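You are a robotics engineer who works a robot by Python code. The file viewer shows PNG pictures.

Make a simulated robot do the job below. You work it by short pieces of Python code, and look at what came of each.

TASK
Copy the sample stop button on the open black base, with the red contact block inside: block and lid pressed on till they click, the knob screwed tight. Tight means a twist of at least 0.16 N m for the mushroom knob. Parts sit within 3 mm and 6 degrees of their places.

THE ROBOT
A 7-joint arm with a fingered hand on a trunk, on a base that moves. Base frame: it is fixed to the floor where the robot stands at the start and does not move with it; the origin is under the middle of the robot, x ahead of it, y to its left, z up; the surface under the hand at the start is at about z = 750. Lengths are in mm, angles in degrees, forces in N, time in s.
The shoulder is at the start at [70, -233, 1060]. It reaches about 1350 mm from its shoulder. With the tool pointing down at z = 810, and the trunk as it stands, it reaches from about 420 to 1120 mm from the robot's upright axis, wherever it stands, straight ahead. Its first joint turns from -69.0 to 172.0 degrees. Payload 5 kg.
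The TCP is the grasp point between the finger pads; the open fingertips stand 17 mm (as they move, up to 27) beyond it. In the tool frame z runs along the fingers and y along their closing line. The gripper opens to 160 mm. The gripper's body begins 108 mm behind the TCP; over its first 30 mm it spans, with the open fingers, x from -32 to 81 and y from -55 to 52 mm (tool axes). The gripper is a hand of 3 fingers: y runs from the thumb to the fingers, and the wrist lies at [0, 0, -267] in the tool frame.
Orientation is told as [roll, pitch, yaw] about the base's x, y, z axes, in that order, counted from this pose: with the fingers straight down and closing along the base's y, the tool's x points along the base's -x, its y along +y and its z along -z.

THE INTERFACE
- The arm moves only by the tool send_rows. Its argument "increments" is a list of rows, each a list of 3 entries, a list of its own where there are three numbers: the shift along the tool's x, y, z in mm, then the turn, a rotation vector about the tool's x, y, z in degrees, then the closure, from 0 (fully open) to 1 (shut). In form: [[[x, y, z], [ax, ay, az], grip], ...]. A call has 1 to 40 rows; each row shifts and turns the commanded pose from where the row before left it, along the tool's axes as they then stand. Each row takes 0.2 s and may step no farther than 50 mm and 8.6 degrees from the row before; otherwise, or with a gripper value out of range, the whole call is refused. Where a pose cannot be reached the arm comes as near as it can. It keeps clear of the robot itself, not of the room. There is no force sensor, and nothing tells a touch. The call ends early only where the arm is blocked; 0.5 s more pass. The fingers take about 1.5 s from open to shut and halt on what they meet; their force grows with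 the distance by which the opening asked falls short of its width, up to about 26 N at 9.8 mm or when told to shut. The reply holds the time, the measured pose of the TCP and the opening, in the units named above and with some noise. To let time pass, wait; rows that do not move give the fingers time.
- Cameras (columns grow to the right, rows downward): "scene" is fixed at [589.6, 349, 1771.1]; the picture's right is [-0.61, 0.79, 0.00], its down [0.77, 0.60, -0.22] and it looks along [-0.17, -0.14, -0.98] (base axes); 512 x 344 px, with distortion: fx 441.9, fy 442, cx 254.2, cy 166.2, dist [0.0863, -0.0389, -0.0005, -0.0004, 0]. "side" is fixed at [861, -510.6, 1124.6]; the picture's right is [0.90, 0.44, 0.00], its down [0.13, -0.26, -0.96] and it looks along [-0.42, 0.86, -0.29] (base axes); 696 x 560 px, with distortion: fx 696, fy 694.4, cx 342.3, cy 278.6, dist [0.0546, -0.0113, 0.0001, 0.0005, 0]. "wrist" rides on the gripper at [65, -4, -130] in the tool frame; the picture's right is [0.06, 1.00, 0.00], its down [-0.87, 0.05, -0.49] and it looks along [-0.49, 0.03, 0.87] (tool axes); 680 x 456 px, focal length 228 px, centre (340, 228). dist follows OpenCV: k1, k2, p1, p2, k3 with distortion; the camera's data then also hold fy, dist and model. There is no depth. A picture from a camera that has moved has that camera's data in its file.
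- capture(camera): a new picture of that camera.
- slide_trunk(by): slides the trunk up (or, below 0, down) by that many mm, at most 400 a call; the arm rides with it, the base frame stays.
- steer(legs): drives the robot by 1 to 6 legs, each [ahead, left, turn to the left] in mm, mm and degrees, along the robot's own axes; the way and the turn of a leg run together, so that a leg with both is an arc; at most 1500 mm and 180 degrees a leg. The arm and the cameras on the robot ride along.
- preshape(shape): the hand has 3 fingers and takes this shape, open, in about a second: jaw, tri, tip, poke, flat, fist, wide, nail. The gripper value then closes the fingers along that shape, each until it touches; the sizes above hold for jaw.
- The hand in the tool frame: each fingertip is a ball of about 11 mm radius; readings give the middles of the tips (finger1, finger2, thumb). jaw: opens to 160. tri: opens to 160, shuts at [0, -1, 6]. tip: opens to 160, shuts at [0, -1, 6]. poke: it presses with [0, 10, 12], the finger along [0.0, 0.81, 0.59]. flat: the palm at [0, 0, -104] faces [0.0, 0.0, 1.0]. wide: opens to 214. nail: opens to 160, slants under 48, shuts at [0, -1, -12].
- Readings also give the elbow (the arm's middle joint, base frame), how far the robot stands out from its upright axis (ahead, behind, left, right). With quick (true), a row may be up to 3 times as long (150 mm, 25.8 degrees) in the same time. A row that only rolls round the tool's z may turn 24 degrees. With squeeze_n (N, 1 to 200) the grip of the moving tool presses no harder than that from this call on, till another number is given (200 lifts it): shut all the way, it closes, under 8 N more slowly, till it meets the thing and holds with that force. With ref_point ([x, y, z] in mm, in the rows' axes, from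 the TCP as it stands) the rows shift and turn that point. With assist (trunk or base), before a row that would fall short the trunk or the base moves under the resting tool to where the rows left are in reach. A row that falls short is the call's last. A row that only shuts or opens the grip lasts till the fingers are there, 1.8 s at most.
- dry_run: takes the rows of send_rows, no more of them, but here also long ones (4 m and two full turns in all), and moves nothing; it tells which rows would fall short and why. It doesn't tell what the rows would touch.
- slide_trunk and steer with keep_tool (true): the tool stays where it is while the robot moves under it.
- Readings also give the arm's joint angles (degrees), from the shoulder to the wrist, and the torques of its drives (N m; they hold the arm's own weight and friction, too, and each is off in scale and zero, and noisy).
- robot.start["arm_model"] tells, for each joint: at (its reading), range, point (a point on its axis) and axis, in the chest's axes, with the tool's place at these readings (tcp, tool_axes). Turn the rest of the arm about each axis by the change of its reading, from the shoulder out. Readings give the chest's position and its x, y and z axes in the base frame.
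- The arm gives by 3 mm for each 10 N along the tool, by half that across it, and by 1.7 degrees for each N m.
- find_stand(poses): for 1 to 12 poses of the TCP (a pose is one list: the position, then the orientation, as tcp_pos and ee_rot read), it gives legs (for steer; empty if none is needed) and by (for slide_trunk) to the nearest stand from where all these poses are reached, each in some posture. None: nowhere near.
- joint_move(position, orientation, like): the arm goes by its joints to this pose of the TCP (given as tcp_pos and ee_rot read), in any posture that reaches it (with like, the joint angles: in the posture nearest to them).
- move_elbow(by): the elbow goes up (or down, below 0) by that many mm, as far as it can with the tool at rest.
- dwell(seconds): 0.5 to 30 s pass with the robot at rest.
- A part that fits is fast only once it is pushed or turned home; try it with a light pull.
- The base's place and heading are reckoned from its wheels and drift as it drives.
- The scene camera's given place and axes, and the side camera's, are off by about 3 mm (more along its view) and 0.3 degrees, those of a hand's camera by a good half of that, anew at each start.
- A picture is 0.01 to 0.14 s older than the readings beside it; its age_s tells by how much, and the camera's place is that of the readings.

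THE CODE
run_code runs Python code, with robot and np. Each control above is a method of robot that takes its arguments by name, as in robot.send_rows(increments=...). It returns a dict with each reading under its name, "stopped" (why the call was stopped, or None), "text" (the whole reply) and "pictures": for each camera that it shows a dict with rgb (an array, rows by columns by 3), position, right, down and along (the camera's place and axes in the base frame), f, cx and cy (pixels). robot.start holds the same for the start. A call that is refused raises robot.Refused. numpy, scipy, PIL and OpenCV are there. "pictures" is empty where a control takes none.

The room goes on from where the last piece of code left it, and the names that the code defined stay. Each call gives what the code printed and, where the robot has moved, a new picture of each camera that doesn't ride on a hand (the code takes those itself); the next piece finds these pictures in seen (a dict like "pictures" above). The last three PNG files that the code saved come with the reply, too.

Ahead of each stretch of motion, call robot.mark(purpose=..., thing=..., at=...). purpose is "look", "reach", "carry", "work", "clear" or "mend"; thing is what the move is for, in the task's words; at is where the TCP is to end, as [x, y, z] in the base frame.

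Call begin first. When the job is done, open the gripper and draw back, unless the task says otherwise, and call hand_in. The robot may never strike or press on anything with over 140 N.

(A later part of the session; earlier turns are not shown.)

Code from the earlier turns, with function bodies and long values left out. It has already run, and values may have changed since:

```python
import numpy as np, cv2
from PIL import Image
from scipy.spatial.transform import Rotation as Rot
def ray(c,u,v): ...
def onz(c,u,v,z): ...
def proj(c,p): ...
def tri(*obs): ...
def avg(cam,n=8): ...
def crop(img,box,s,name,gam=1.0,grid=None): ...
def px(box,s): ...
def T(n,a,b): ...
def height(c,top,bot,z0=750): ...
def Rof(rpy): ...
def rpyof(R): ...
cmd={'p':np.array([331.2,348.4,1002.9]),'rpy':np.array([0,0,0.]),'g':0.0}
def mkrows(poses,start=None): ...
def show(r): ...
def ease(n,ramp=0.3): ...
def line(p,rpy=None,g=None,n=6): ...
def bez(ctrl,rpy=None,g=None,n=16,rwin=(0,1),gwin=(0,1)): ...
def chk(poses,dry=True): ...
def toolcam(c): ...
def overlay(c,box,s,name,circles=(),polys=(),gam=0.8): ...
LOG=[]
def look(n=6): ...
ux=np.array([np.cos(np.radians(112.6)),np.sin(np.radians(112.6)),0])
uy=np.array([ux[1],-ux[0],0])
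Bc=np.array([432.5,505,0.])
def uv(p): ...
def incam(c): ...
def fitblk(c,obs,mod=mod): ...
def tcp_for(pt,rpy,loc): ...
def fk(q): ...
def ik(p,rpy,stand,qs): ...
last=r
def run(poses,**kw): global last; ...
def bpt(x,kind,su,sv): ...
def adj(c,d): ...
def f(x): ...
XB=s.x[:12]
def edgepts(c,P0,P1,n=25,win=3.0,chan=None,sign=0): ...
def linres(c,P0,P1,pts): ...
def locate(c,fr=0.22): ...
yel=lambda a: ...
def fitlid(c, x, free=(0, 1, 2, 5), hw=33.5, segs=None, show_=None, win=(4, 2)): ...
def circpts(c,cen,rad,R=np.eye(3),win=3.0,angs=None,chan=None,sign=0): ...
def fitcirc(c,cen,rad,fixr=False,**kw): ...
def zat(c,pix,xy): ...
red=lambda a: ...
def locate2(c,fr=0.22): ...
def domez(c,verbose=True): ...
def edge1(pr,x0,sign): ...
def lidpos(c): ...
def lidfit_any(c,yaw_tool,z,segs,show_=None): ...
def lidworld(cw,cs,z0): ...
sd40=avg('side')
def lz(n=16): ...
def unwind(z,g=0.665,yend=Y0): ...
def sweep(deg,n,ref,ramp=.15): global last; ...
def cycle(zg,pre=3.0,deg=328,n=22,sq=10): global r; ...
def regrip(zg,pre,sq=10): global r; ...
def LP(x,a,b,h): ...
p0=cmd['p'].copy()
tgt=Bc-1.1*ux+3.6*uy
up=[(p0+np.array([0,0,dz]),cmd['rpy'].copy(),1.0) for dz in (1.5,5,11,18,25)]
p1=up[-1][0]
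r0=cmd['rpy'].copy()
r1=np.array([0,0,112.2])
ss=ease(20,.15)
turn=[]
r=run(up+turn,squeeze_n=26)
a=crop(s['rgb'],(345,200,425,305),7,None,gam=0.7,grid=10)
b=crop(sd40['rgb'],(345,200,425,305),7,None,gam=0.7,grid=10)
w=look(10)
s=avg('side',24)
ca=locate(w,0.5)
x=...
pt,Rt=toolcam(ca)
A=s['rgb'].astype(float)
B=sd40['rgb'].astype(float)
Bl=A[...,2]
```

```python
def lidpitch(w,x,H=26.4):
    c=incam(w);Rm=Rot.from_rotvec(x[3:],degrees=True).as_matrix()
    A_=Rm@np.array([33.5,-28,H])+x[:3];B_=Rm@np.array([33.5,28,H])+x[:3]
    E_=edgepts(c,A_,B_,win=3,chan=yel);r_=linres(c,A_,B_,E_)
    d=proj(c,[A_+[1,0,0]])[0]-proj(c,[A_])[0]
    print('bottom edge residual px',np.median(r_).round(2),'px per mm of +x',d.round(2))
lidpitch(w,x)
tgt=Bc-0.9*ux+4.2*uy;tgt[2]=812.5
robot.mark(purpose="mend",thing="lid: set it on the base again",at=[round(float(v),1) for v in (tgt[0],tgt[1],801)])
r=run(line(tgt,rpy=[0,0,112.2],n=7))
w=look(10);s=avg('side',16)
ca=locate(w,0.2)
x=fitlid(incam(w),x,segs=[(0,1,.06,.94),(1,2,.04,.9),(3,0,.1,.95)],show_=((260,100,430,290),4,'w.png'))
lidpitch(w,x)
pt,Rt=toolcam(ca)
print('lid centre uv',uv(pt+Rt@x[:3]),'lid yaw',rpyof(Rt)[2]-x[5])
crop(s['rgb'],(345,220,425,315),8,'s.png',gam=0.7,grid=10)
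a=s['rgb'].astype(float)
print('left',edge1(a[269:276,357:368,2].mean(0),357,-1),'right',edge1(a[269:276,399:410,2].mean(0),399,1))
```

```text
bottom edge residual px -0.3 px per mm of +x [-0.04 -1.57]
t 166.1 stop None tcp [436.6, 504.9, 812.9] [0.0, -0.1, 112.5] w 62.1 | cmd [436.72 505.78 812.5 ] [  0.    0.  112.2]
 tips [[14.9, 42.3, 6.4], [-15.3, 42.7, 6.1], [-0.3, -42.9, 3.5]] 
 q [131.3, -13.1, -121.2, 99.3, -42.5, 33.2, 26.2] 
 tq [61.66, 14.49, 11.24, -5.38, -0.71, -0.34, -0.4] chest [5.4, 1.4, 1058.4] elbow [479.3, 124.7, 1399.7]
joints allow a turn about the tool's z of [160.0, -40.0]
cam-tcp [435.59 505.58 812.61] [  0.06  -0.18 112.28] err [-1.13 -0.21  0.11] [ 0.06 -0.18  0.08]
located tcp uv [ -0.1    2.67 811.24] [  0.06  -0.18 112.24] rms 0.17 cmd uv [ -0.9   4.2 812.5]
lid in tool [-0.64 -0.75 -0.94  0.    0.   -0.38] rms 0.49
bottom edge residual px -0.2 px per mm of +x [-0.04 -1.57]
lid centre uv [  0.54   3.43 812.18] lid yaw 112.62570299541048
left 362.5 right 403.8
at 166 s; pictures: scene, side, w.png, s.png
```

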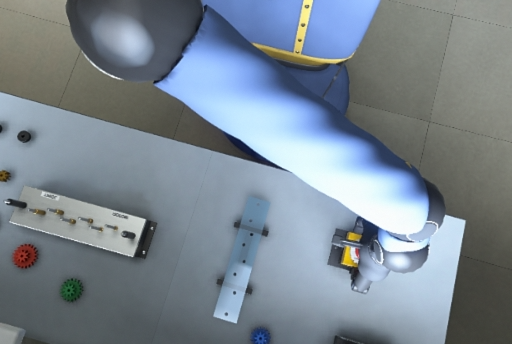

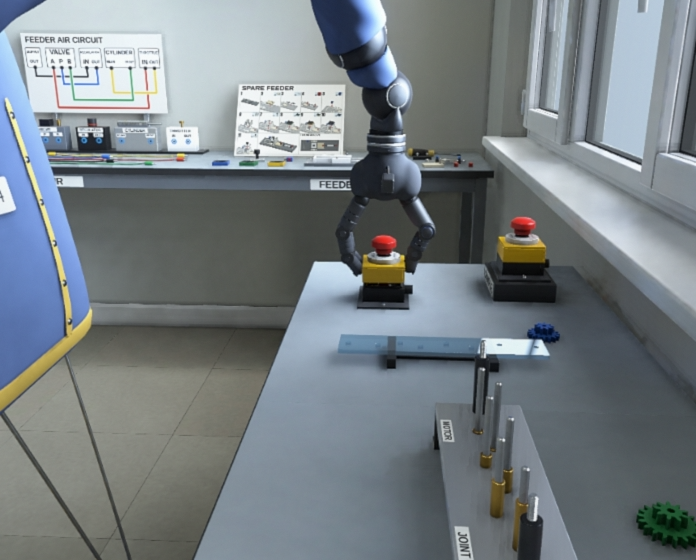

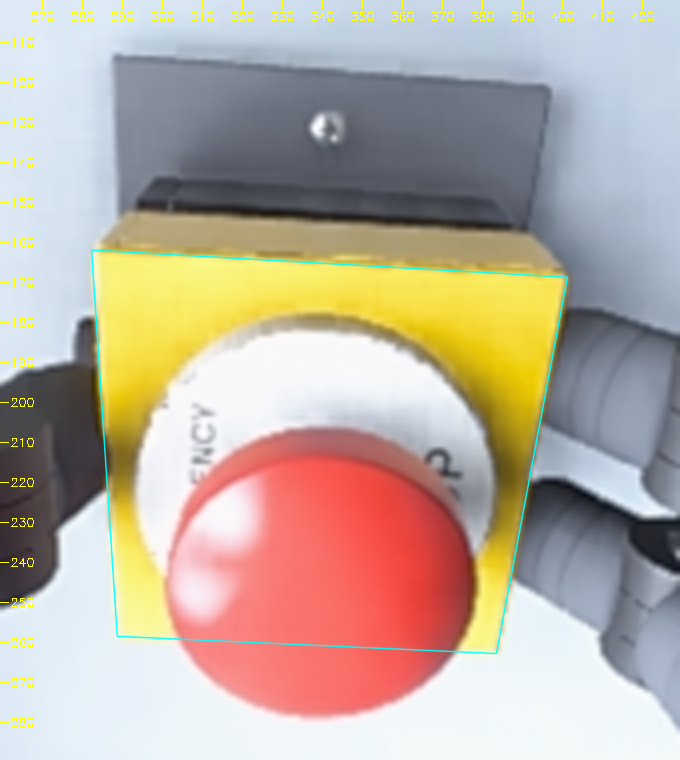

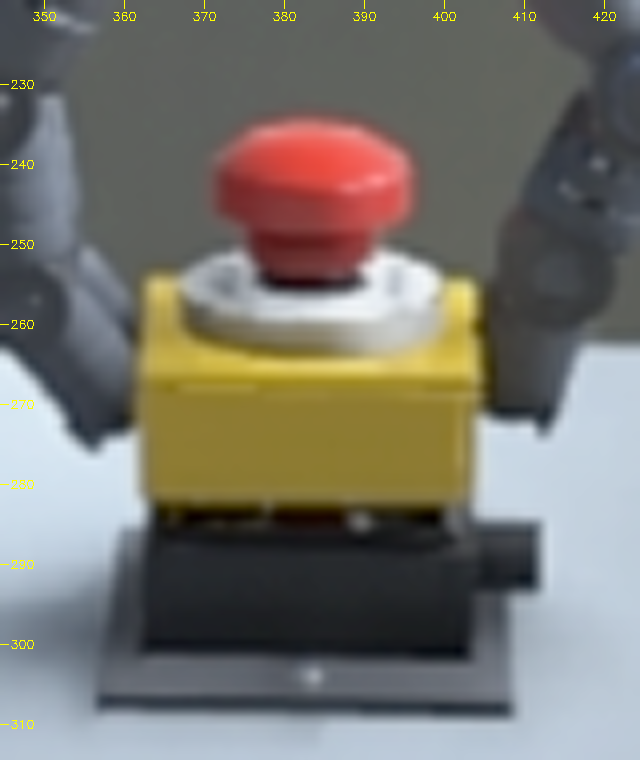

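```python
tgt=Bc-0.55*ux+4.5*uy;tgt[2]=801.3
poses=bez([np.r_[tgt[:2],811],np.r_[tgt[:2],808],tgt],rpy=[0,0,111.85],n=8,rwin=(0,.4))
r=run(poses)
w=look(10);s=lz(24)
ca=locate(w,0.2)
x=fitlid(incam(w),x,segs=[(0,1,.06,.94),(1,2,.04,.9),(3,0,.1,.95)],show_=((260,100,430,290),4,'w.png'))
lidpitch(w,x)
pt,Rt=toolcam(ca)
print('lid centre uv',uv(pt+Rt@x[:3]),'lid yaw',rpyof(Rt)[2]-x[5])
crop(s['rgb'],(345,220,425,315),8,'s.png',gam=0.7,grid=10)
```

```text
t 168.0 stop None tcp [436.7, 506.0, 802.0] [0.0, -0.1, 112.5] w 62.1 | cmd [436.87 506.22 801.3 ] [  0.     0.   111.85]
 tips [[14.9, 42.3, 6.4], [-15.3, 42.7, 6.1], [-0.3, -42.9, 3.5]] 
 q [130.5, -13.4, -121.6, 99.3, -42.5, 32.4, 26.1] 
 tq [58.35, 13.9, 9.41, -4.24, -0.92, -0.17, -0.54] chest [5.3, 1.3, 1058.5] elbow [482.8, 124.2, 1393.3]
joints allow a turn about the tool's z of [160.0, -40.0]
cam-tcp [436.14 507.07 802.72] [  0.09  -0.19 112.27] err [-0.73  0.85  1.42] [ 0.09 -0.19  0.42]
{'botL': 287.66, 'botR': 288.18, 'topL': 272.42, 'topR': 272.56, 'left': 362.48, 'right': 404.1} avg 287.92
located tcp uv [  0.31   3.37 801.01] [  0.09  -0.19 112.18] rms 0.34 cmd uv [ -0.55   4.5  801.3 ]
lid in tool [-0.75 -0.77 -1.09  0.    0.   -0.34] rms 0.48
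bottom edge residual px -0.2 px per mm of +x [-0.04 -1.57]
lid centre uv [  1.05   4.14 802.09] lid yaw 112.5232810413276
at 168 s; pictures: scene, side, w.png, s.png
```

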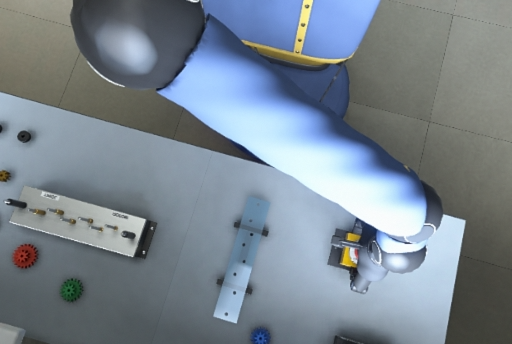

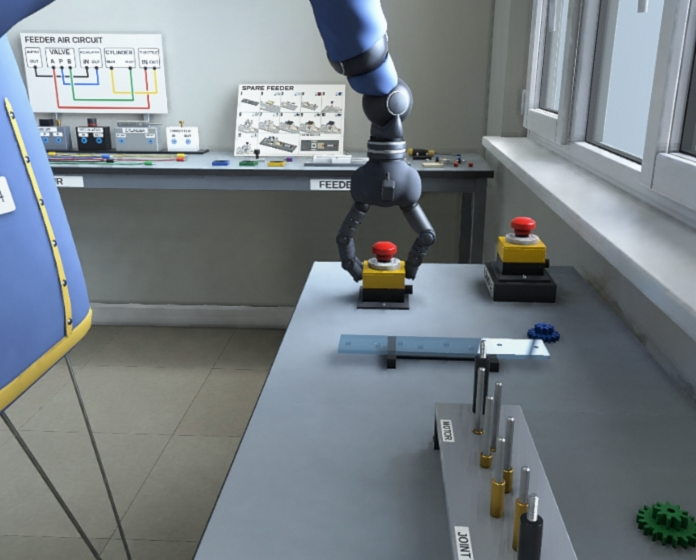

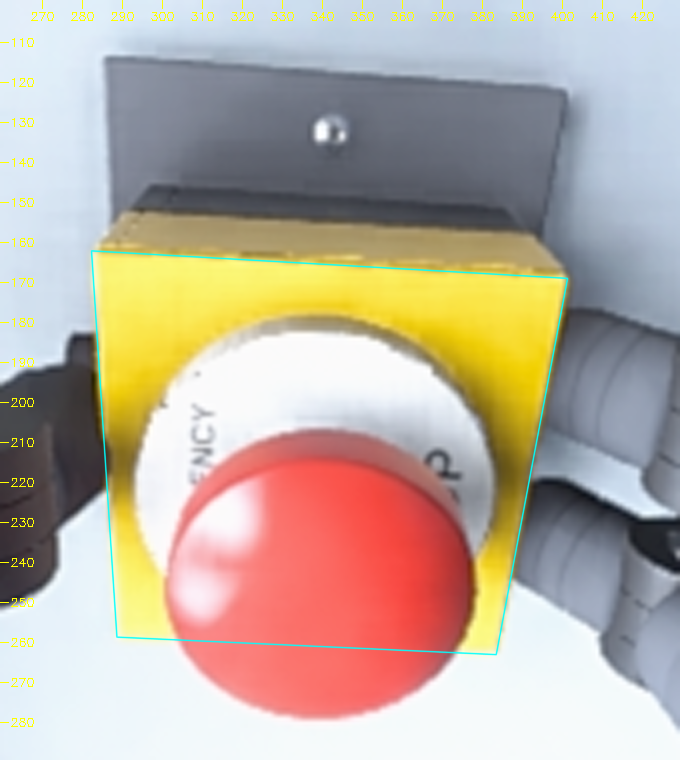

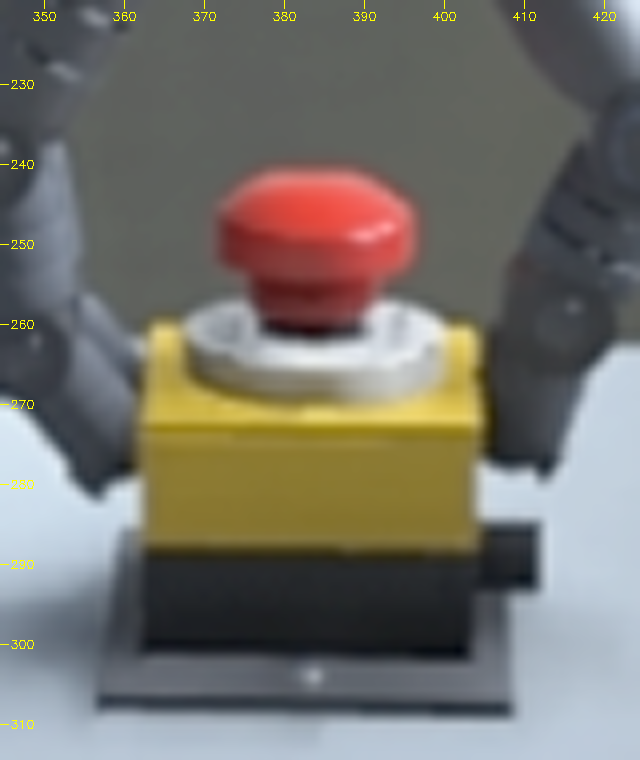

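```python
tgt=cmd['p'].copy();tgt[2]=790.5
robot.mark(purpose="work",thing="lid: press on till it clicks",at=[round(float(v),1) for v in (tgt[0],tgt[1],800.5)])
r=run(line(tgt,n=8))
w=look(10);s=lz(24)
ca=locate(w,0.2)
x=fitlid(incam(w),x,segs=[(0,1,.06,.94),(1,2,.04,.9),(3,0,.1,.95)],show_=((260,100,430,290),4,'w.png'))
lidpitch(w,x)
pt,Rt=toolcam(ca)
print('lid centre uv',uv(pt+Rt@x[:3]),'lid yaw',rpyof(Rt)[2]-x[5])
crop(s['rgb'],(345,220,425,315),8,'s.png',gam=0.7,grid=10)
domez(s)
```

```text
t 169.9 stop None tcp [437.1, 506.1, 799.7] [0.2, -0.2, 112.4] w 62.1 | cmd [436.87 506.22 790.5 ] [  0.     0.   111.85]
 tips [[14.9, 42.3, 6.4], [-15.3, 42.7, 6.1], [-0.3, -42.9, 3.5]] 
 q [128.1, -12.5, -119.6, 98.6, -46.1, 31.3, 24.4] 
 tq [42.42, 6.87, 3.97, -0.53, -0.48, -0.78, -0.49] chest [3.9, 0.4, 1059.0] elbow [499.4, 124.7, 1379.6]
joints allow a turn about the tool's z of [160.0, -60.0]
cam-tcp [436.41 505.67 799.95] [  0.23  -0.2  112.29] err [-0.46 -0.55  9.45] [ 0.23 -0.2   0.44]
{'botL': 288.48, 'botR': 288.76, 'topL': 272.82, 'topR': 273.46, 'left': 362.62, 'right': 403.98} avg 288.62
located tcp uv [  0.56   3.67 798.62] [  0.23  -0.2  112.06] rms 0.39 cmd uv [ -0.55   4.5  790.5 ]
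lid in tool [-0.73 -0.65 -2.25  0.    0.   -0.32] rms 0.35
bottom edge residual px -0.5 px per mm of +x [-0.04 -1.58]
lid centre uv [  1.27   4.34 800.87] lid yaw 112.3754468422863
top [241.54 241.5 ] dark steps [249.64 255.26 260.36]
at 170 s; pictures: scene, side, w.png, s.png
```

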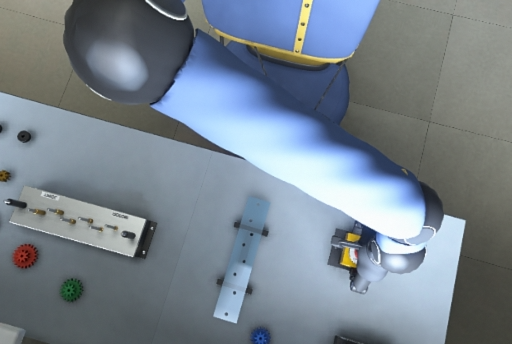

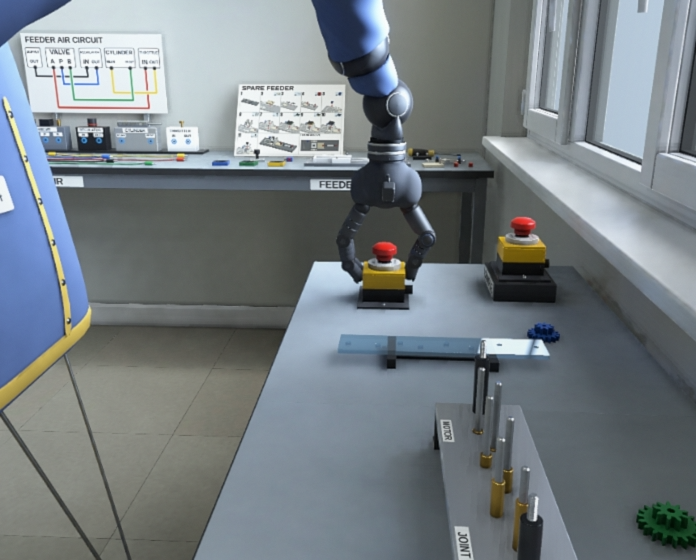

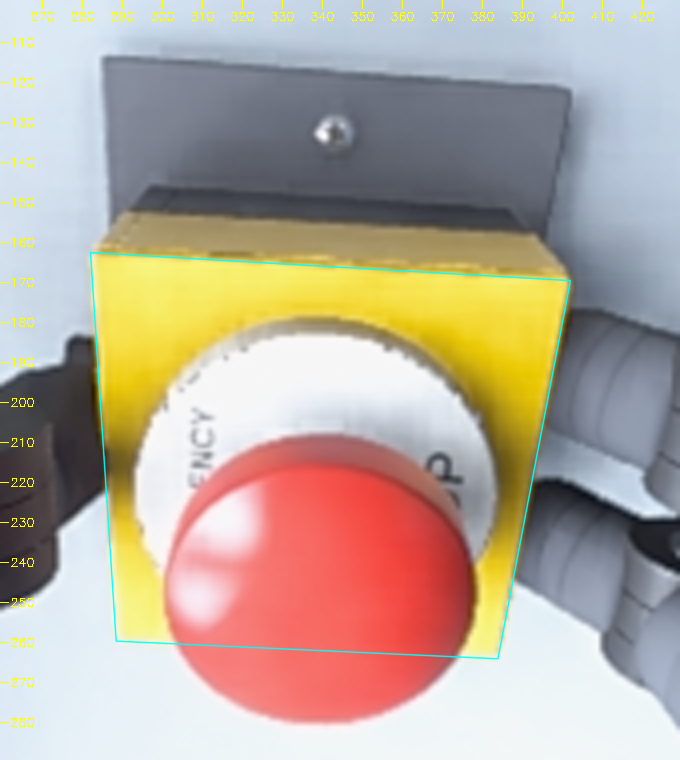

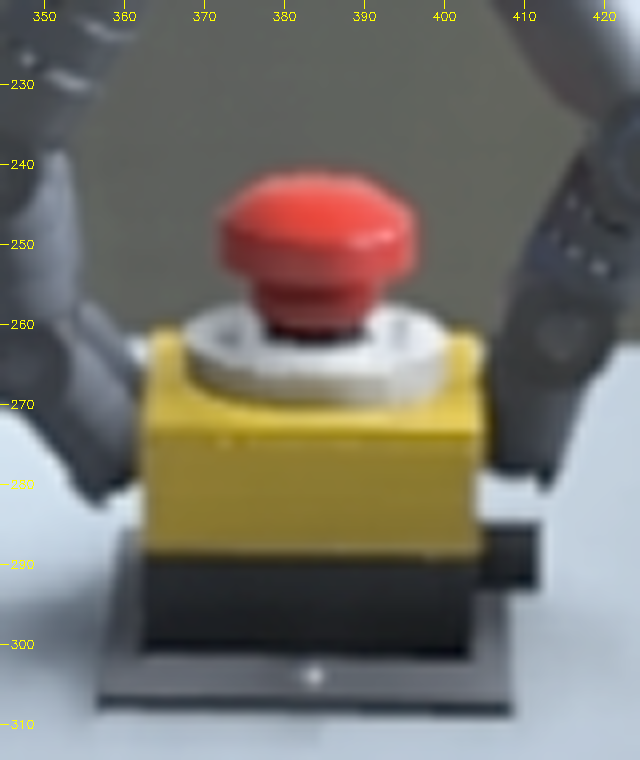

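```python
tgt=cmd['p'].copy();tgt[2]=802.3
robot.mark(purpose="work",thing="lid: check the click with a light pull",at=[round(float(v),1) for v in (tgt[0],tgt[1],801)])
r=run(line(tgt,n=8))
w=look(10);s=lz(24)
ca=locate(w,0.2)
x=fitlid(incam(w),x,segs=[(0,1,.06,.94),(1,2,.04,.9),(3,0,.1,.95)],show_=((260,100,430,290),4,'w.png'))
lidpitch(w,x)
pt,Rt=toolcam(ca)
print('lid centre uv',uv(pt+Rt@x[:3]),'lid yaw',rpyof(Rt)[2]-x[5])
domez(s)
cc=robot.capture(camera='wrist');print([k for k in cc.keys()])
```

```text
t 171.8 stop None tcp [436.7, 506.5, 801.7] [0.0, 0.0, 111.9] w 61.8 | cmd [436.87 506.22 802.3 ] [  0.     0.   111.85]
 tips [[14.9, 42.3, 6.4], [-15.3, 42.7, 6.1], [-0.3, -42.9, 3.5]] 
 q [128.3, -12.3, -119.3, 98.9, -46.5, 31.2, 24.9] 
 tq [66.07, 14.62, 13.71, -6.6, -1.03, -0.29, -0.38] chest [4.4, 1.7, 1058.8] elbow [500.6, 122.2, 1378.5]
joints allow a turn about the tool's z of [160.0, -60.0]
cam-tcp [435.86 506.73 801.21] [  0.13  -0.08 111.85] err [-1.    0.51 -1.09] [ 0.13 -0.08  0.  ]
{'botL': 288.48, 'botR': 288.78, 'topL': 272.8, 'topR': 273.46, 'left': 362.54, 'right': 404.0} avg 288.63
located tcp uv [  0.49   3.43 799.77] [  0.13  -0.08 111.76] rms 0.35 cmd uv [ -0.55   4.5  802.3 ]
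lid in tool [-0.81 -0.88 -0.8   0.    0.   -0.62] rms 0.48
bottom edge residual px -0.3 px per mm of +x [-0.04 -1.56]
lid centre uv [  1.29   4.33 800.57] lid yaw 112.3853722995197
top [241.52 241.48] dark steps [249.64 255.26 260.36]
['stopped', 'text', 'taken', 'pictures']
at 172 s; pictures: scene, side, w.png
```

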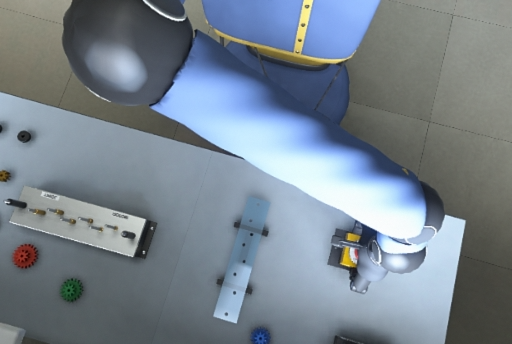

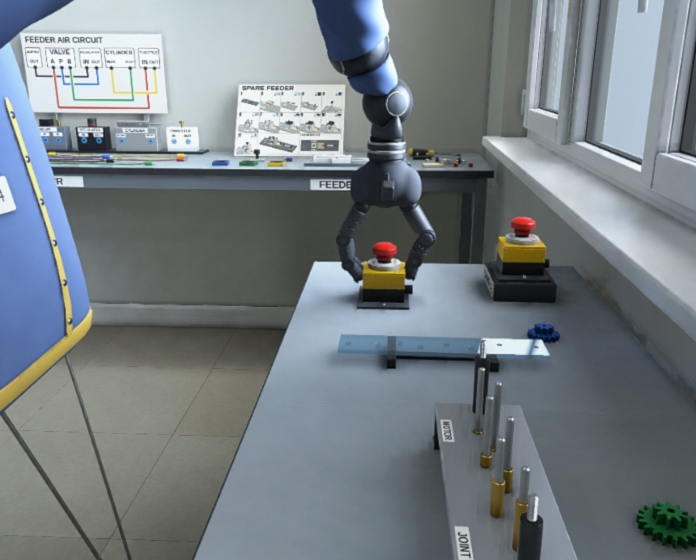

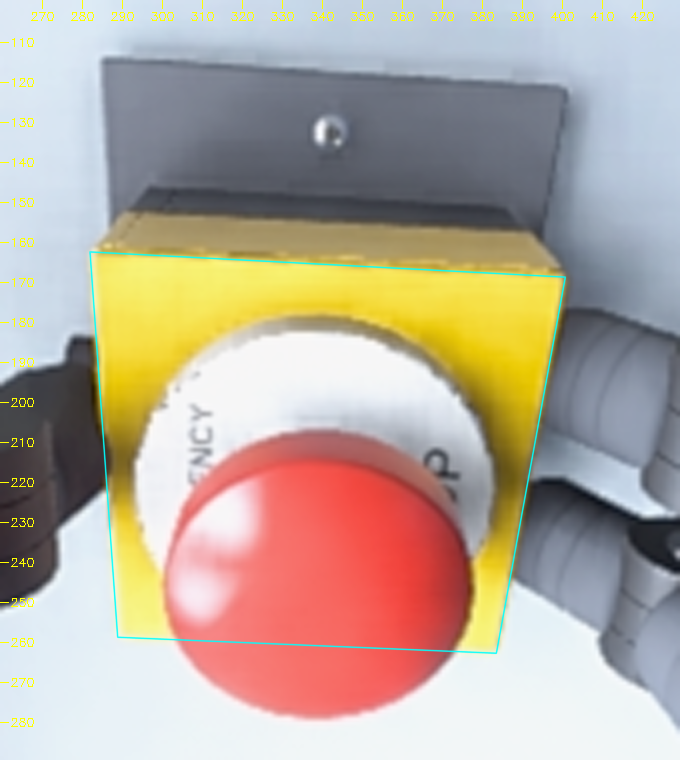

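```python
sL=avg('side',40);wL=look(12)
a=crop(sL['rgb'],(355,230,415,295),10,None,gam=0.8,grid=5);b=crop(sL['rgb'],(492,208,552,273),10,None,gam=0.8,grid=5)
Image.fromarray(np.hstack([a,b])).save('s.png')
Image.fromarray(wL['rgb']).save('w.png')
lid0=lidpos(sL);print(lid0)
print(cc['text'][:400]);print(cc['taken'])
print(len(LOG));
for i,(w_,l_,c_) in enumerate(LOG): print(i,l_['clock'] if 'clock' in l_ else None,np.round(c_['p'],1),np.round(c_['rpy'],1),round(float(c_['g']),2),l_['joint torques'][6] if 'joint torques' in l_ else None)
```

```text
cam-tcp [435.86 506.73 801.21] [  0.13  -0.08 111.85] err [-1.    0.51 -1.09] [ 0.13 -0.08  0.  ]
{'botL': np.float64(288.48), 'botR': np.float64(288.78), 'topL': np.float64(272.78), 'topR': np.float64(273.46), 'left': np.float64(362.54), 'right': np.float64(404.0)}
taken

66
0 6.6 [540.  128.3 778. ] [  0.   0. 108.] 0.78 -0.38
1 8.1 [540.  128.3 778. ] [  0.   0. 108.] 1.0 -0.39
2 11.8 [465.2 426.5 838. ] [  0.    0.  112.6] 1.0 -0.47
3 13.0 [439.9 507.9 802.1] [  3.5   0.  112.8] 1.0 -0.5
4 16.9 [456.  445.9 841.1] [  0.9  -0.2 112.9] 1.0 -0.45
5 19.3 [437.6 507.7 804. ] [  2.2   0.  112.9] 1.0 -0.47
6 20.6 [437.  506.5 790. ] [  2.    0.  112.4] 1.0 -0.37
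7 21.4 [437.  506.5 784. ] [  2.    0.  112.4] 1.0 -0.45
8 22.0 [437.  506.5 779. ] [  2.    0.  112.4] 1.0 -0.45
9 23.0 [437.  506.5 794. ] [  2.    0.  112.4] 1.0 -0.42
10 24.9 [437.  506.5 816. ] [  2.    0.  112.4] 0.88 -0.47
11 29.6 [633. -22. 825.] [ 0.   0.  74.5] 0.44 -0.49
12 32.8 [634.3 -25.6 773.2] [-0.2  0.2 74.4] 1.0 -0.44
13 37.8 [435.2 505.6 812.5] [  0.    0.  112.2] 1.0 -0.43
14 39.0 [436.2 505.4 800.5] [  0.    0.  112.2] 1.0 -0.4
15 40.0 [436.2 505.4 791.5] [  0.    0.  112.2] 1.0 -0.42
16 41.1 [436.2 505.4 804.2] [  0.    0.  112.2] 1.0 -0.44
17 43.4 [436.2 505.4 836. ] [  0.    0.  112.2] 0.53 -0.46
18 47.9 [788. 172. 815.] [ 0.  0. 27.] 0.56 -0.43
19 49.8 [792.9 172.7 768. ] [ 0.1 -0.  27. ] 0.58 -0.5
20 51.1 [792.9 172.7 764.8] [ 0.1 -0.  27. ] 1.0 -0.46
21 51.9 [792.9 172.7 767.6] [ 0.1 -0.  27. ] 1.0 -0.47
22 53.0 [792.9 172.7 777.6] [ 0.1 -0.  27. ] 1.0 -0.47
23 58.0 [438.  505.7 843. ] [  0.    0.  113.5] 1.0 -0.42
24 59.8 [437.9 505.1 823.7] [ -0.1   0.2 113.5] 1.0 -0.37
25 61.5 [437.9 505.1 829. ] [ -0.1   0.2 113.5] 0.63 -0.47
26 65.6 [616.  91. 808.] [  0.   0. 205.] 0.65 -0.43
27 67.4 [616.1  97.4 770.2] [  0.  -0. 205.] 0.67 -0.47
28 69.3 [616.7  98.8 770.6] [  0.  -0. 205.] 1.0 -0.44
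29 73.3 [435.8 504.9 851.5] [  0.   0. 292.] 1.0 -0.44
30 74.9 [432.6 507.  840.5] [ -0.1  -0.1 292. ] 1.0 -0.39
31 76.2 [432.8 505.7 841. ] [ -0.2  -0.1 292. ] 1.0 -0.45
32 81.3 [438.2 506.4 840. ] [  0.   0. 112.] 1.0 -0.53
33 85.7 [432.2 505.9 839.3] [  0.   0. -34.] 1.0 -0.46
34 86.5 [432.2 505.9 844.5] [  0.   0. -34.] 1.0 -0.42
35 87.5 [432.2 505.9 854. ] [  0.    0.  -33.2] 1.0 -0.42
36 89.4 [431.4 504.7 832. ] [  1.3   0.  -32.9] 1.0 -0.51
37 90.5 [431.4 504.7 844.4] [  1.3   0.  -32.9] 1.0 -0.44
38 92.1 [431.4 504.7 884. ] [  1.3   0.  -32.9] 1.0 -0.54
39 93.9 [432.1 505.6 841.2] [  1.3   0.  -32.9] 1.0 -0.5
40 94.8 [432.1 505.6 832. ] [  1.3   0.  -32.9] 1.0 -0.45
41 96.1 [432.1 505.6 844.2] [  1.3   0.  -32.9] 1.0 -0.42
42 99.2 [432.1 505.6 841. ] [  1.3   0.  -32.9] 1.0 -0.49
43 100.1 [432.1 505.6 831.5] [  1.3   0.  -32.9] 1.0 -0.47
44 101.7 [432.1 505.6 843.2] [  1.3   0.  -32.9] 1.0 -0.38
45 102.3 [432.1 505.6 840. ] [  1.3   0.  -32.9] 1.0 -0.44
46 103.0 [432.1 505.6 836.5] [  1.3   0.  -32.9] 1.0 -0.41
47 103.8 [432.4 505.7 828. ] [  1.3   0.  -32.9] 1.0 -0.44
48 105.9 [432.4 505.7 840.3] [  1.3   0.  -32.9] 0.68 -0.43
49 109.9 [433.6 505.8 842. ] [  0.   0. 294.] 0.67 -0.55
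50 112.7 [433.3 506.  839. ] [  0.   0. 294.] 1.0 -0.55
51 117.7 [434.1 505.1 839. ] [  0.   0. -34.] 1.0 -0.55
52 129.1 [434.3 505.  837.7] [  0.   0. -34.] 1.0 -0.43
53 140.6 [434.3 505.  836. ] [  0.   0. -34.] 1.0 -0.42
54 153.4 [434.3 505.  835.2] [  0.   0. -33.] 1.0 -0.37
55 155.5 [434.3 505.  840.2] [  0.   0. -33.] 0.44 -0.42
56 157.5 [446.9 499.2 804.7] [  1.4   6.7 -15.2] 0.46 -0.41
57 157.5 [446.9 499.2 804.7] [  1.4   6.7 -15.2] 0.46 -0.41
58 159.1 [446.9 499.2 804.7] [  1.4   6.7 -15.2] 1.0 -0.51
59 164.5 [436.2 505.4 845. ] [  0.    0.  112.2] 1.0 -0.42
60 164.5 [436.2 505.4 845. ] [  0.    0.  112.2] 1.0 -0.42
61 166.1 [436.7 505.8 812.5] [  0.    0.  112.2] 1.0 -0.4
62 168.0 [436.9 506.2 801.3] [  0.    0.  111.8] 1.0 -0.54
63 169.9 [436.9 506.2 790.5] [  0.    0.  111.8] 1.0 -0.49
64 171.8 [436.9 506.2 802.3] [  0.    0.  111.8] 1.0 -0.38
65 171.8 [436.9 506.2 802.3] [  0.    0.  111.8] 1.0 -0.38
at 172 s; pictures: s.png, w.png
```

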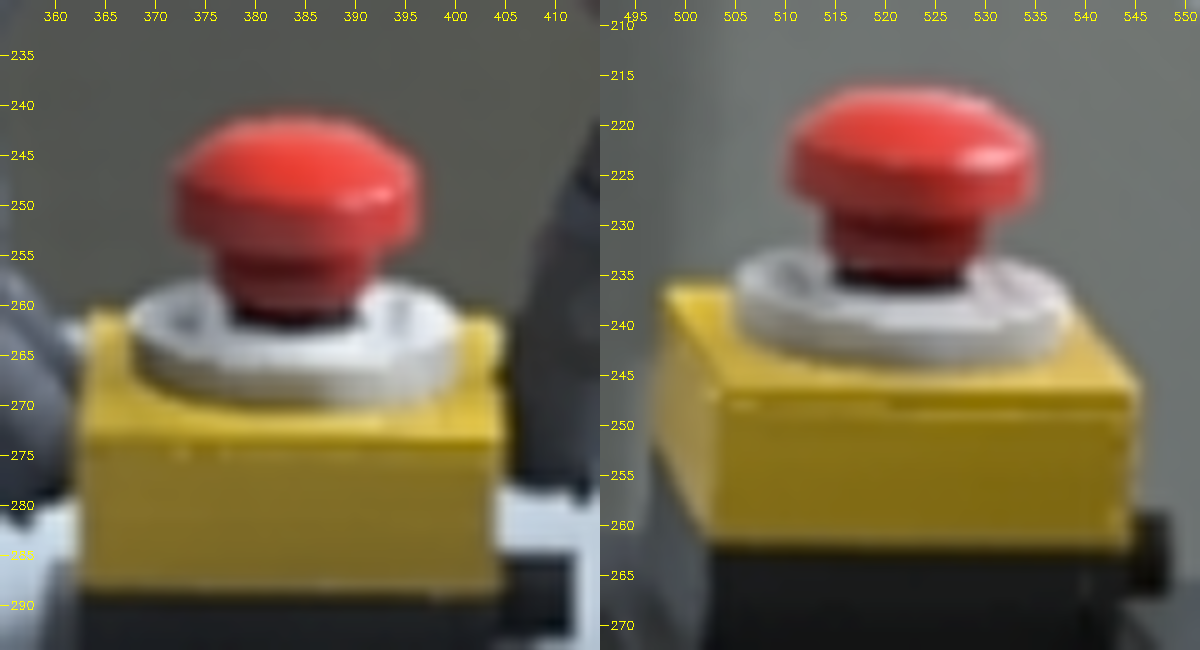

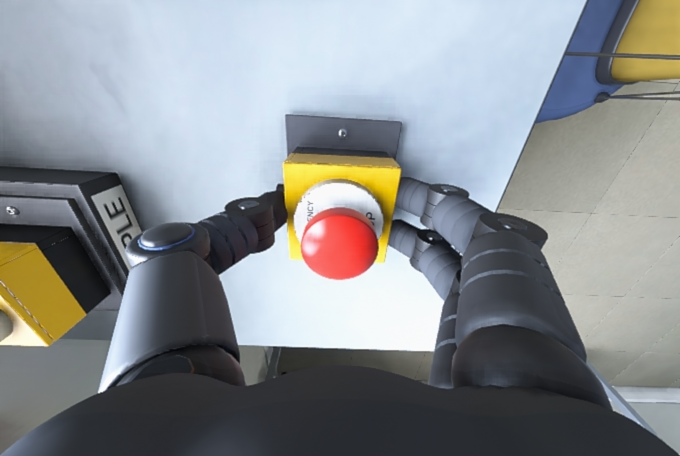

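```python
ref=np.array([0,2.0,0]);AXP=Bc+0.1*ux+4.6*uy
rp=np.array([0,0,111.85])
tgt=AXP-Rof(rp)@ref;tgt[2]=837.5
robot.mark(purpose="reach",thing="mushroom knob",at=[round(float(v),1) for v in tgt])
p0=cmd['p'].copy()
pn=np.r_[p0[:2],801.2]
poses=[(pn,rp,1.0),(pn,rp,0.51)]
zs=[803,807,813,820,827,832.5,836,837.5]
gs=[.51,.51,.51,.51,.56,.62,.66,.68]
for k,(z,g) in enumerate(zip(zs,gs)):
    f=np.clip((z-810)/(835-810),0,1)
    poses.append((np.r_[p0[:2]+(tgt[:2]-p0[:2])*f,z],rp,g))
r=run(poses,squeeze_n=26)
w=look(10);s=lz(24)
ca=locate(w,0.2)
x=fitlid(incam(w),[-0.5,1.3,35,0,0,-0.5],segs=[(0,1,.06,.94),(1,2,.04,.4),(3,0,.6,.95)],show_=((260,100,430,290),4,'w.png'))
crop(s['rgb'],(345,220,425,315),8,'s.png',gam=0.7,grid=10)
```

```text
t 175.0 stop None tcp [438.5, 509.1, 837.3] [-0.1, -0.2, 111.8] w 52.2 | cmd [438.56 507.6  837.5 ] [  0.     0.   111.85]
 tips [[15.1, 36.6, 5.3], [-15.8, 36.9, 5.8], [0.5, -36.5, 3.6]] 
 q [130.4, -11.4, -117.7, 98.3, -47.9, 33.7, 24.1] 
 tq [60.58, 13.48, 11.85, -5.79, -0.75, -0.23, -0.45] chest [4.2, 1.3, 1059.0] elbow [493.2, 110.1, 1398.6]
joints allow a turn about the tool's z of [160.0, -60.0]
cam-tcp [437.75 508.71 835.98] [ -0.02  -0.25 111.64] err [-0.81  1.11 -1.52] [-0.02 -0.25 -0.21]
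{'botL': 288.46, 'botR': 288.78, 'topL': 272.9, 'topR': 273.46, 'left': 362.3, 'right': 404.26} avg 288.62
located tcp uv [  1.36   6.1  835.35] [ -0.02  -0.25 111.58] rms 0.16 cmd uv [  0.07   6.6  837.5 ]
lid in tool [ 0.59  1.51 34.01  0.    0.   -0.81] rms 0.42
at 175 s; pictures: scene, side, w.png, s.png
```

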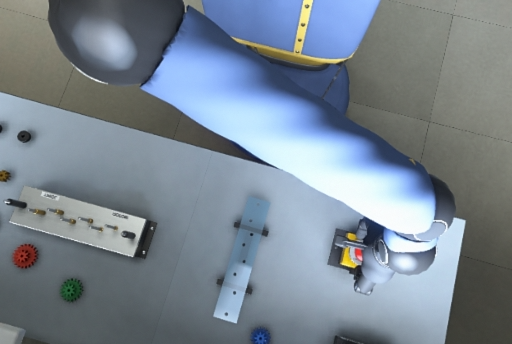

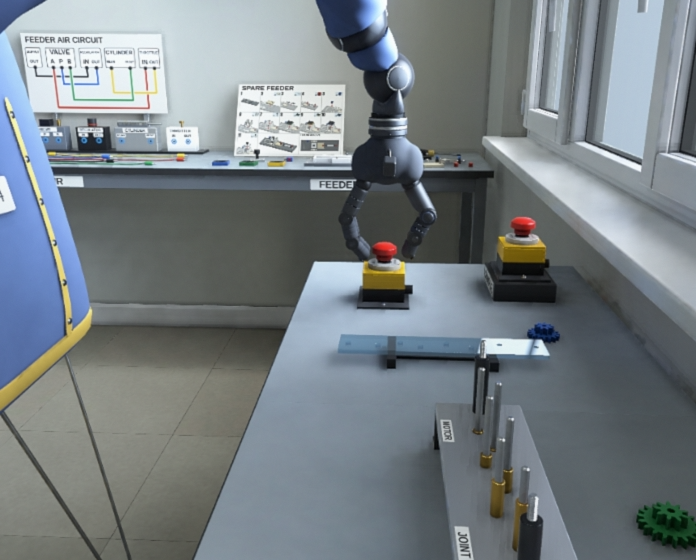

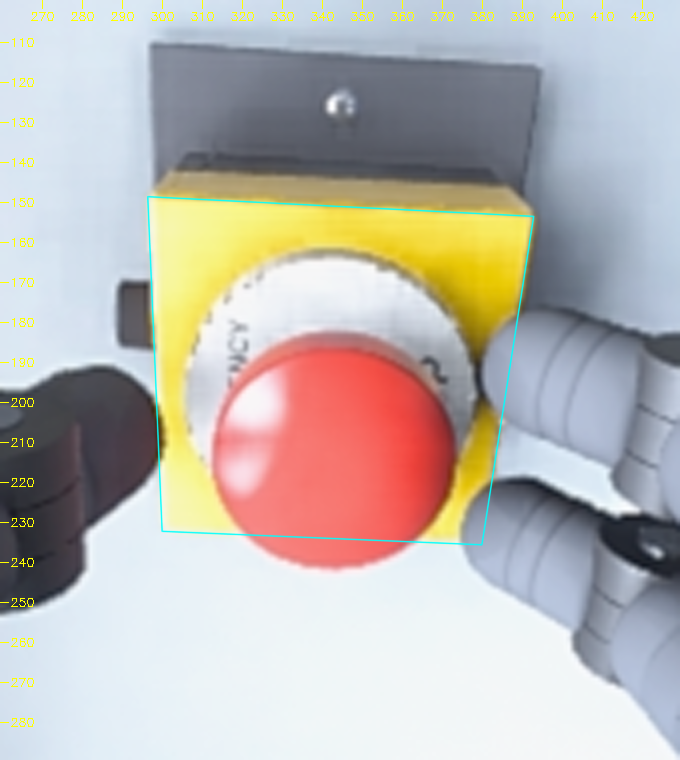

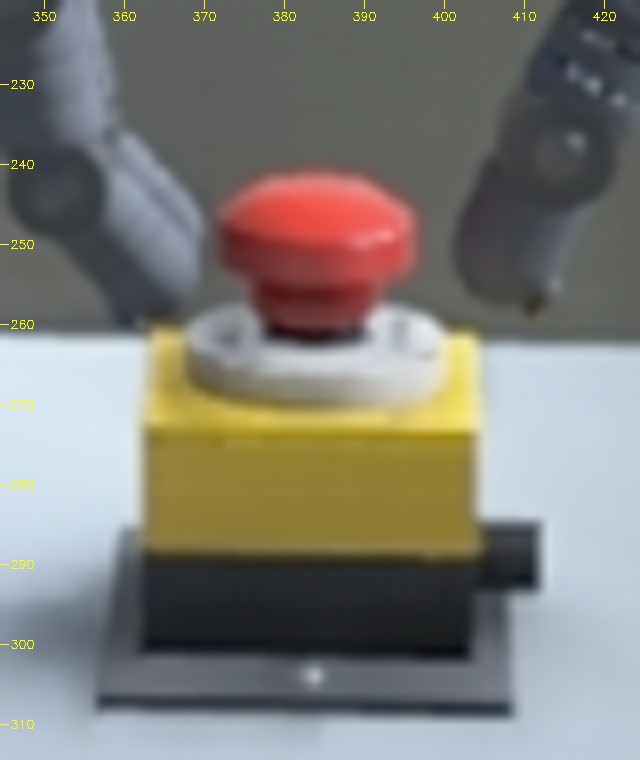

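```python
wK=w
a=crop(LOG[29][0]['rgb'],(270,150,420,280),4,None,grid=10);b=crop(wK['rgb'],(270,150,420,280),4,None,grid=10)
Image.fromarray(np.hstack([a,b])).save('w.png')
def knobblob(w_):
    a=w_['rgb'].astype(float)[160:290,290:400]
    m=((a[...,0]-a[...,1]>45)&(a[...,1]-a[...,2]<25)).astype(np.uint8)
    cs,_=cv2.findContours(m,cv2.RETR_EXTERNAL,cv2.CHAIN_APPROX_NONE);c=max(cs,key=cv2.contourArea)
    h=cv2.convexHull(c);M=cv2.moments(h);return np.array([M['m10']/M['m00']+290,M['m01']/M['m00']+160,np.sqrt(M['m00']/np.pi)])
for i in (28,29,30,31,32,33,38,39,50,51,52,53): print(i,knobblob(LOG[i][0]).round(2),LOG[i][1]['fingertips'])
print('now',knobblob(wK).round(2))
c=incam(wK)
P=np.array([0.6,1.5,3.]);p0_=proj(c,[P])[0];print(p0_,[ (proj(c,[P+e])[0]-p0_).round(2) for e in np.eye(3)])
```

```text
28 [342.46 213.24  29.27] [[14.2, 25.4, 5.7], [-15.1, 27.3, 7.1], [0.0, -26.1, 4.6]]
29 [343.65 213.54  29.27] [[14.2, 25.4, 5.7], [-14.5, 27.7, 6.5], [0.0, -26.1, 4.6]]
30 [343.53 214.15  29.41] [[14.7, 23.6, 6.2], [-14.5, 27.7, 6.5], [0.0, -26.1, 4.6]]
31 [343.47 213.91  29.42] [[14.7, 23.6, 6.2], [-14.5, 27.7, 6.5], [0.0, -26.1, 4.6]]
32 [341.59 214.27  29.55] [[14.7, 23.6, 6.2], [-14.5, 27.7, 6.5], [0.0, -26.1, 4.6]]
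33 [343.56 214.98  29.71] [[14.7, 23.6, 6.2], [-14.5, 27.7, 6.5], [0.0, -26.1, 4.6]]
38 [344.54 215.22  29.48] [[15.0, 23.9, 6.4], [-14.5, 27.7, 6.5], [-0.8, -25.4, 3.6]]
39 [344.56 215.25  29.63] [[15.0, 23.9, 6.4], [-14.5, 27.7, 6.5], [-0.8, -25.4, 3.6]]
50 [342.88 212.38  30.12] [[15.2, 24.5, 5.9], [-13.7, 26.7, 5.7], [-0.1, -27.2, 4.1]]
51 [342.44 212.69  30.21] [[15.2, 24.5, 5.9], [-13.7, 26.7, 5.7], [-0.1, -27.2, 4.1]]
52 [342.99 212.81  30.47] [[15.0, 25.5, 6.1], [-13.7, 26.7, 5.7], [-0.1, -27.2, 4.1]]
53 [342.48 213.67  30.53] [[14.9, 25.0, 7.2], [-15.1, 25.5, 7.3], [0.4, -27.1, 5.0]]
now [342.51 212.45  29.82]
[342.58 214.1 ] [array([ 0.11, -1.4 ]), array([1.54, 0.09]), array([-0.01, -0.67])]
at 175 s; pictures: w.png
```

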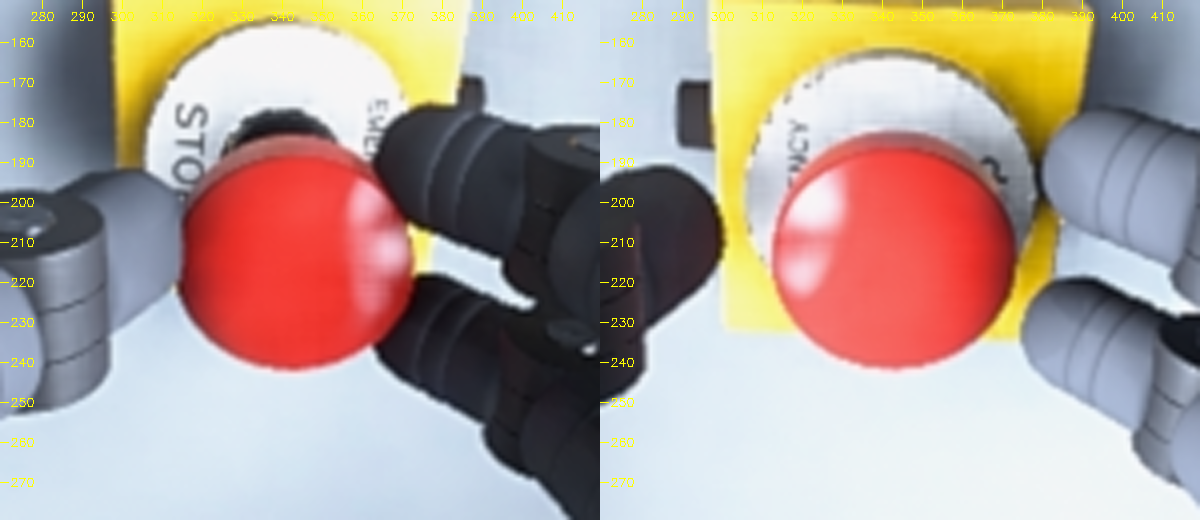

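```python
p0=cmd['p'].copy();rp=cmd['rpy'].copy()
robot.mark(purpose="work",thing="mushroom knob: screw tight",at=[round(float(v),1) for v in (p0[0],p0[1],835.5)])
poses=[(p0,rp,1.0)]+[(p0-[0,0,dz],rp,1.0) for dz in (1,2.7,4.2,5)]
r=run(poses,squeeze_n=22)
w=look(10);s=lz(24)
ca=locate(w,0.2)
x=fitlid(incam(w),[0.5,1.5,33,0,0,-0.8],segs=[(0,1,.06,.94),(1,2,.04,.3),(3,0,.7,.95)],show_=((260,100,430,290),4,'w.png'))
pt,Rt=toolcam(ca)
print('lid centre uv',uv(pt+Rt@x[:3]),'lid yaw',rpyof(Rt)[2]-x[5],knobblob(w))
```

```text
t 177.2 stop None tcp [438.2, 508.4, 836.3] [-0.2, -0.3, 111.8] w 31.4 | cmd [438.56 507.6  832.5 ] [  0.     0.   111.85]
 tips [[15.4, 24.4, 6.0], [-15.0, 26.0, 6.5], [-0.4, -25.7, 4.0]] 
 q [130.2, -11.4, -117.7, 98.3, -47.9, 33.5, 24.2] 
 tq [53.27, 11.09, 9.99, -4.21, -0.38, -0.26, -0.42] chest [3.6, 1.6, 1059.2] elbow [493.1, 109.9, 1396.8]
joints allow a turn about the tool's z of [160.0, -60.0]
cam-tcp [437.41 508.29 836.7 ] [ -0.11  -0.27 111.75] err [-1.15  0.68  4.2 ] [-0.11 -0.27 -0.1 ]
{'botL': 288.46, 'botR': 288.76, 'topL': 273.18, 'topR': 273.42, 'left': 362.32, 'right': 404.26} avg 288.61
located tcp uv [  1.54   5.8  833.72] [ -0.11  -0.27 111.65] rms 0.19 cmd uv [  0.07   6.6  832.5 ]
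lid in tool [ 0.69  1.31 32.83  0.    0.   -0.61] rms 0.39
lid centre uv [  1.03   4.55 800.89] lid yaw 112.2596964520344 [342.16 213.46  30.25]
at 177 s; pictures: scene, side, w.png
```

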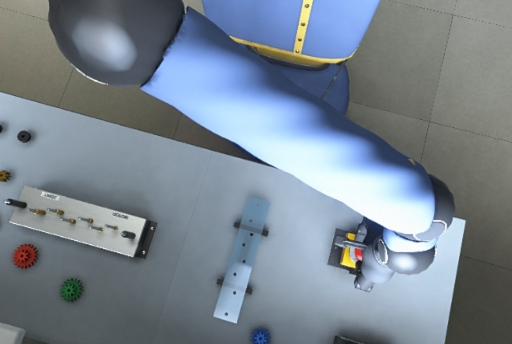

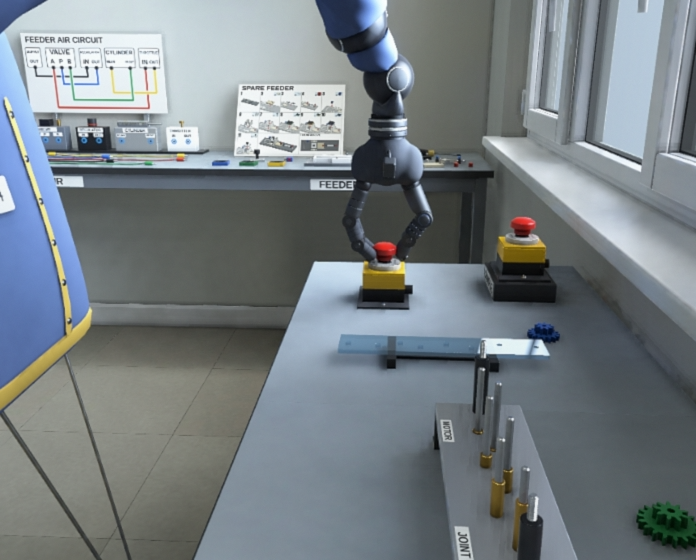

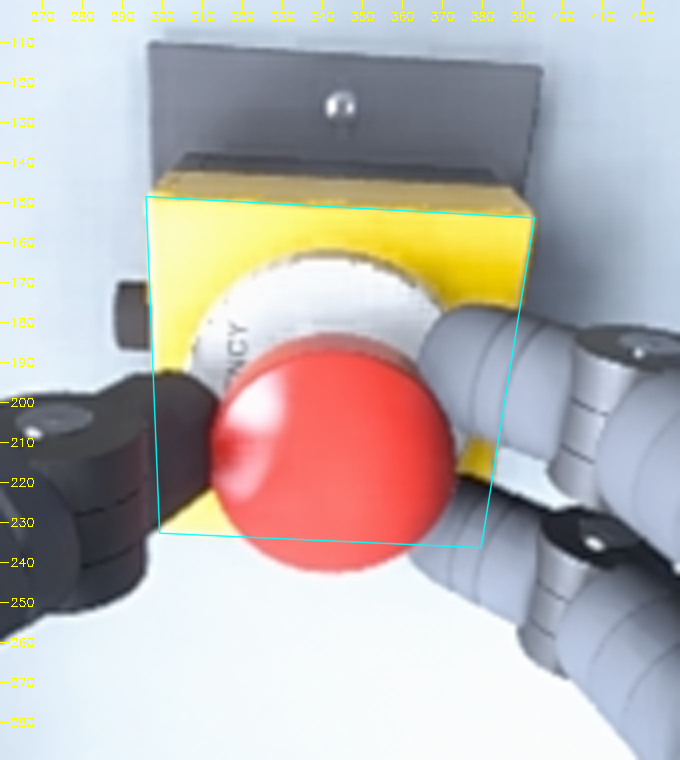

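```python
import io,contextlib
T0=np.mean([l['joint torques'][6] for _,l,_ in LOG[:54]]);print('baseline',T0)
TL=[];tot=0
def lidstate():
    with contextlib.redirect_stdout(io.StringIO()):
        w_=avg('wrist',6);ca=locate(w_,0.2);pt,Rt=toolcam(ca)
        a=np.radians(112.12)
        c0=np.r_[(Bc+1.0*ux+4.4*uy)[:2],801.0]
        x0=np.r_[Rt.T@(c0-pt),0,0,rpyof(Rt)[2]-112.3]
        x_=fitlid(incam(w_),x0,segs=[(0,1,.06,.94),(1,2,.04,.25),(3,0,.7,.95)])
        d=lidpos(avg('side',8))
    return uv(pt+Rt@x_[:3]),rpyof(Rt)[2]-x_[5],rpyof(Rt)[2],(d['botL'],d['botR'],d['left'],d['right'])
def tstep(a):
    global last,tot
    r=robot.send_rows(increments=[[[0,0,0],[0,0,float(a)],1.0]],ref_point=[float(v) for v in ref])
    piv=cmd['p']+Rof(cmd['rpy'])@ref;cmd['rpy']=cmd['rpy']-[0,0,a];cmd['p']=piv-Rof(cmd['rpy'])@ref
    last=r;tot+=a;T=r['joint torques'][6]-T0
    L=lidstate();TL.append((tot,T,L))
    print('t',r['clock'],'turn',tot,'T',round(T,2),'yaw err',round(r['ee_rot'][2]-cmd['rpy'][2],2),'cam yaw err',round(L[2]-cmd['rpy'][2],2),'lid',L[0].round(2),round(L[1],2),[float(v) for v in L[3]],'j1',r['joint torques'][0],r['stopped'])
    return T,L
L0=lidstate();print(L0)
for k in range(4):
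    T,L=tstep(1.5 if k==0 else 1.0)
    if T>0.22 or abs(L[1]-L0[1])>0.7 or abs(L[3][0]+L[3][1]-L0[3][0]-L0[3][1])>0.3: break
```

```text
baseline -0.4511111111111112
(array([  1.04,   4.52, 800.91]), np.float64(112.27521603052276), np.float64(111.65706139098933), (np.float64(288.46), np.float64(288.76), np.float64(362.3), np.float64(404.26)))
t 177.7 turn 1.5 T 0.05 yaw err 0.25 cam yaw err 0.21 lid [  0.81   4.5  801.4 ] 112.53 [288.48, 288.76, 362.32, 404.26] j1 53.56 None
t 178.1 turn 2.5 T 0.14 yaw err 0.75 cam yaw err 0.69 lid [  1.09   4.33 801.24] 112.88 [288.48, 288.78, 362.32, 404.28] j1 54.24 None
t 178.6 turn 3.5 T 0.24 yaw err 0.85 cam yaw err 0.97 lid [  0.87   4.18 801.51] 112.96 [288.48, 288.74, 362.32, 404.28] j1 56.5 None
at 179 s; pictures: scene, side
```

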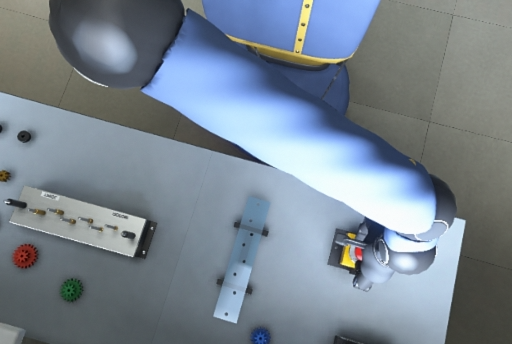

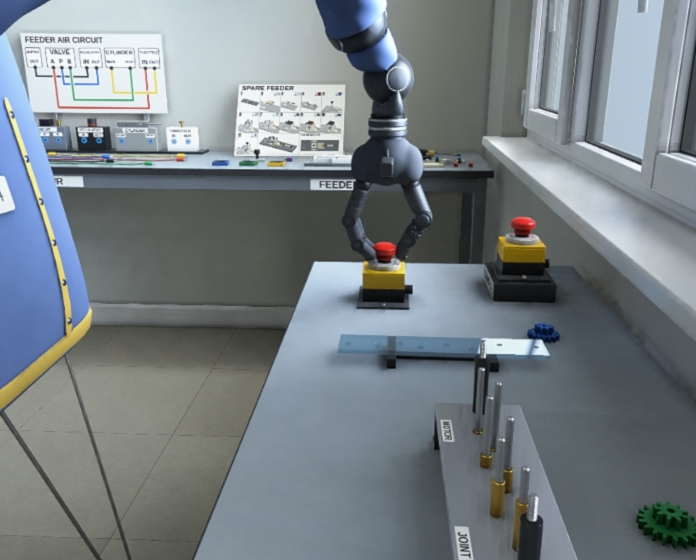

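```python
for k in range(2):
    r=robot.dwell(seconds=0.5);last=r
    print(r['clock'],'T',round(r['joint torques'][6]-T0,2),'yaw err',round(r['ee_rot'][2]-cmd['rpy'][2],2),r['joint torques'],r['joint angles'],r['fingertips'])
L=lidstate();print(L, 'cam yaw err',L[2]-cmd['rpy'][2])
w=look(10)
ca=locate(w,0.2)
x=fitlid(incam(w),[0.5,1.5,33,0,0,-3],segs=[(0,1,.06,.94),(1,2,.04,.25),(3,0,.7,.95)],show_=((260,100,430,290),4,'w.png'))
```

```text
179.1 T 0.34 yaw err 0.85 [56.49, 12.01, 8.91, -4.4, -1.32, -0.16, -0.11] [129.9, -11.3, -117.3, 98.3, -48.6, 33.4, 26.4] [[15.4, 24.4, 6.0], [-15.0, 26.0, 6.5], [-0.4, -25.7, 4.0]]
179.6 T 0.3 yaw err 0.85 [56.22, 12.07, 8.72, -4.26, -1.32, -0.15, -0.15] [129.9, -11.3, -117.3, 98.3, -48.6, 33.4, 26.4] [[15.4, 24.4, 6.0], [-15.0, 26.0, 6.5], [-0.4, -25.7, 4.0]]
(array([  1.03,   4.18, 801.39]), np.float64(112.87727137856771), np.float64(109.2522436869038), (np.float64(288.46), np.float64(288.82), np.float64(362.3), np.float64(404.28))) cam yaw err 0.9022436869038017
cam-tcp [438.25 508.19 836.2 ] [ -0.13  -0.27 109.19] err [-0.36  0.7   3.7 ] [-0.13 -0.27  0.84]
located tcp uv [  1.27   5.66 834.17] [ -0.13  -0.27 109.23] rms 0.23 cmd uv [ -0.05   6.59 832.5 ]
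lid in tool [ 0.48  1.52 32.82  0.    0.   -3.64] rms 0.15
at 180 s; pictures: scene, side, w.png
```

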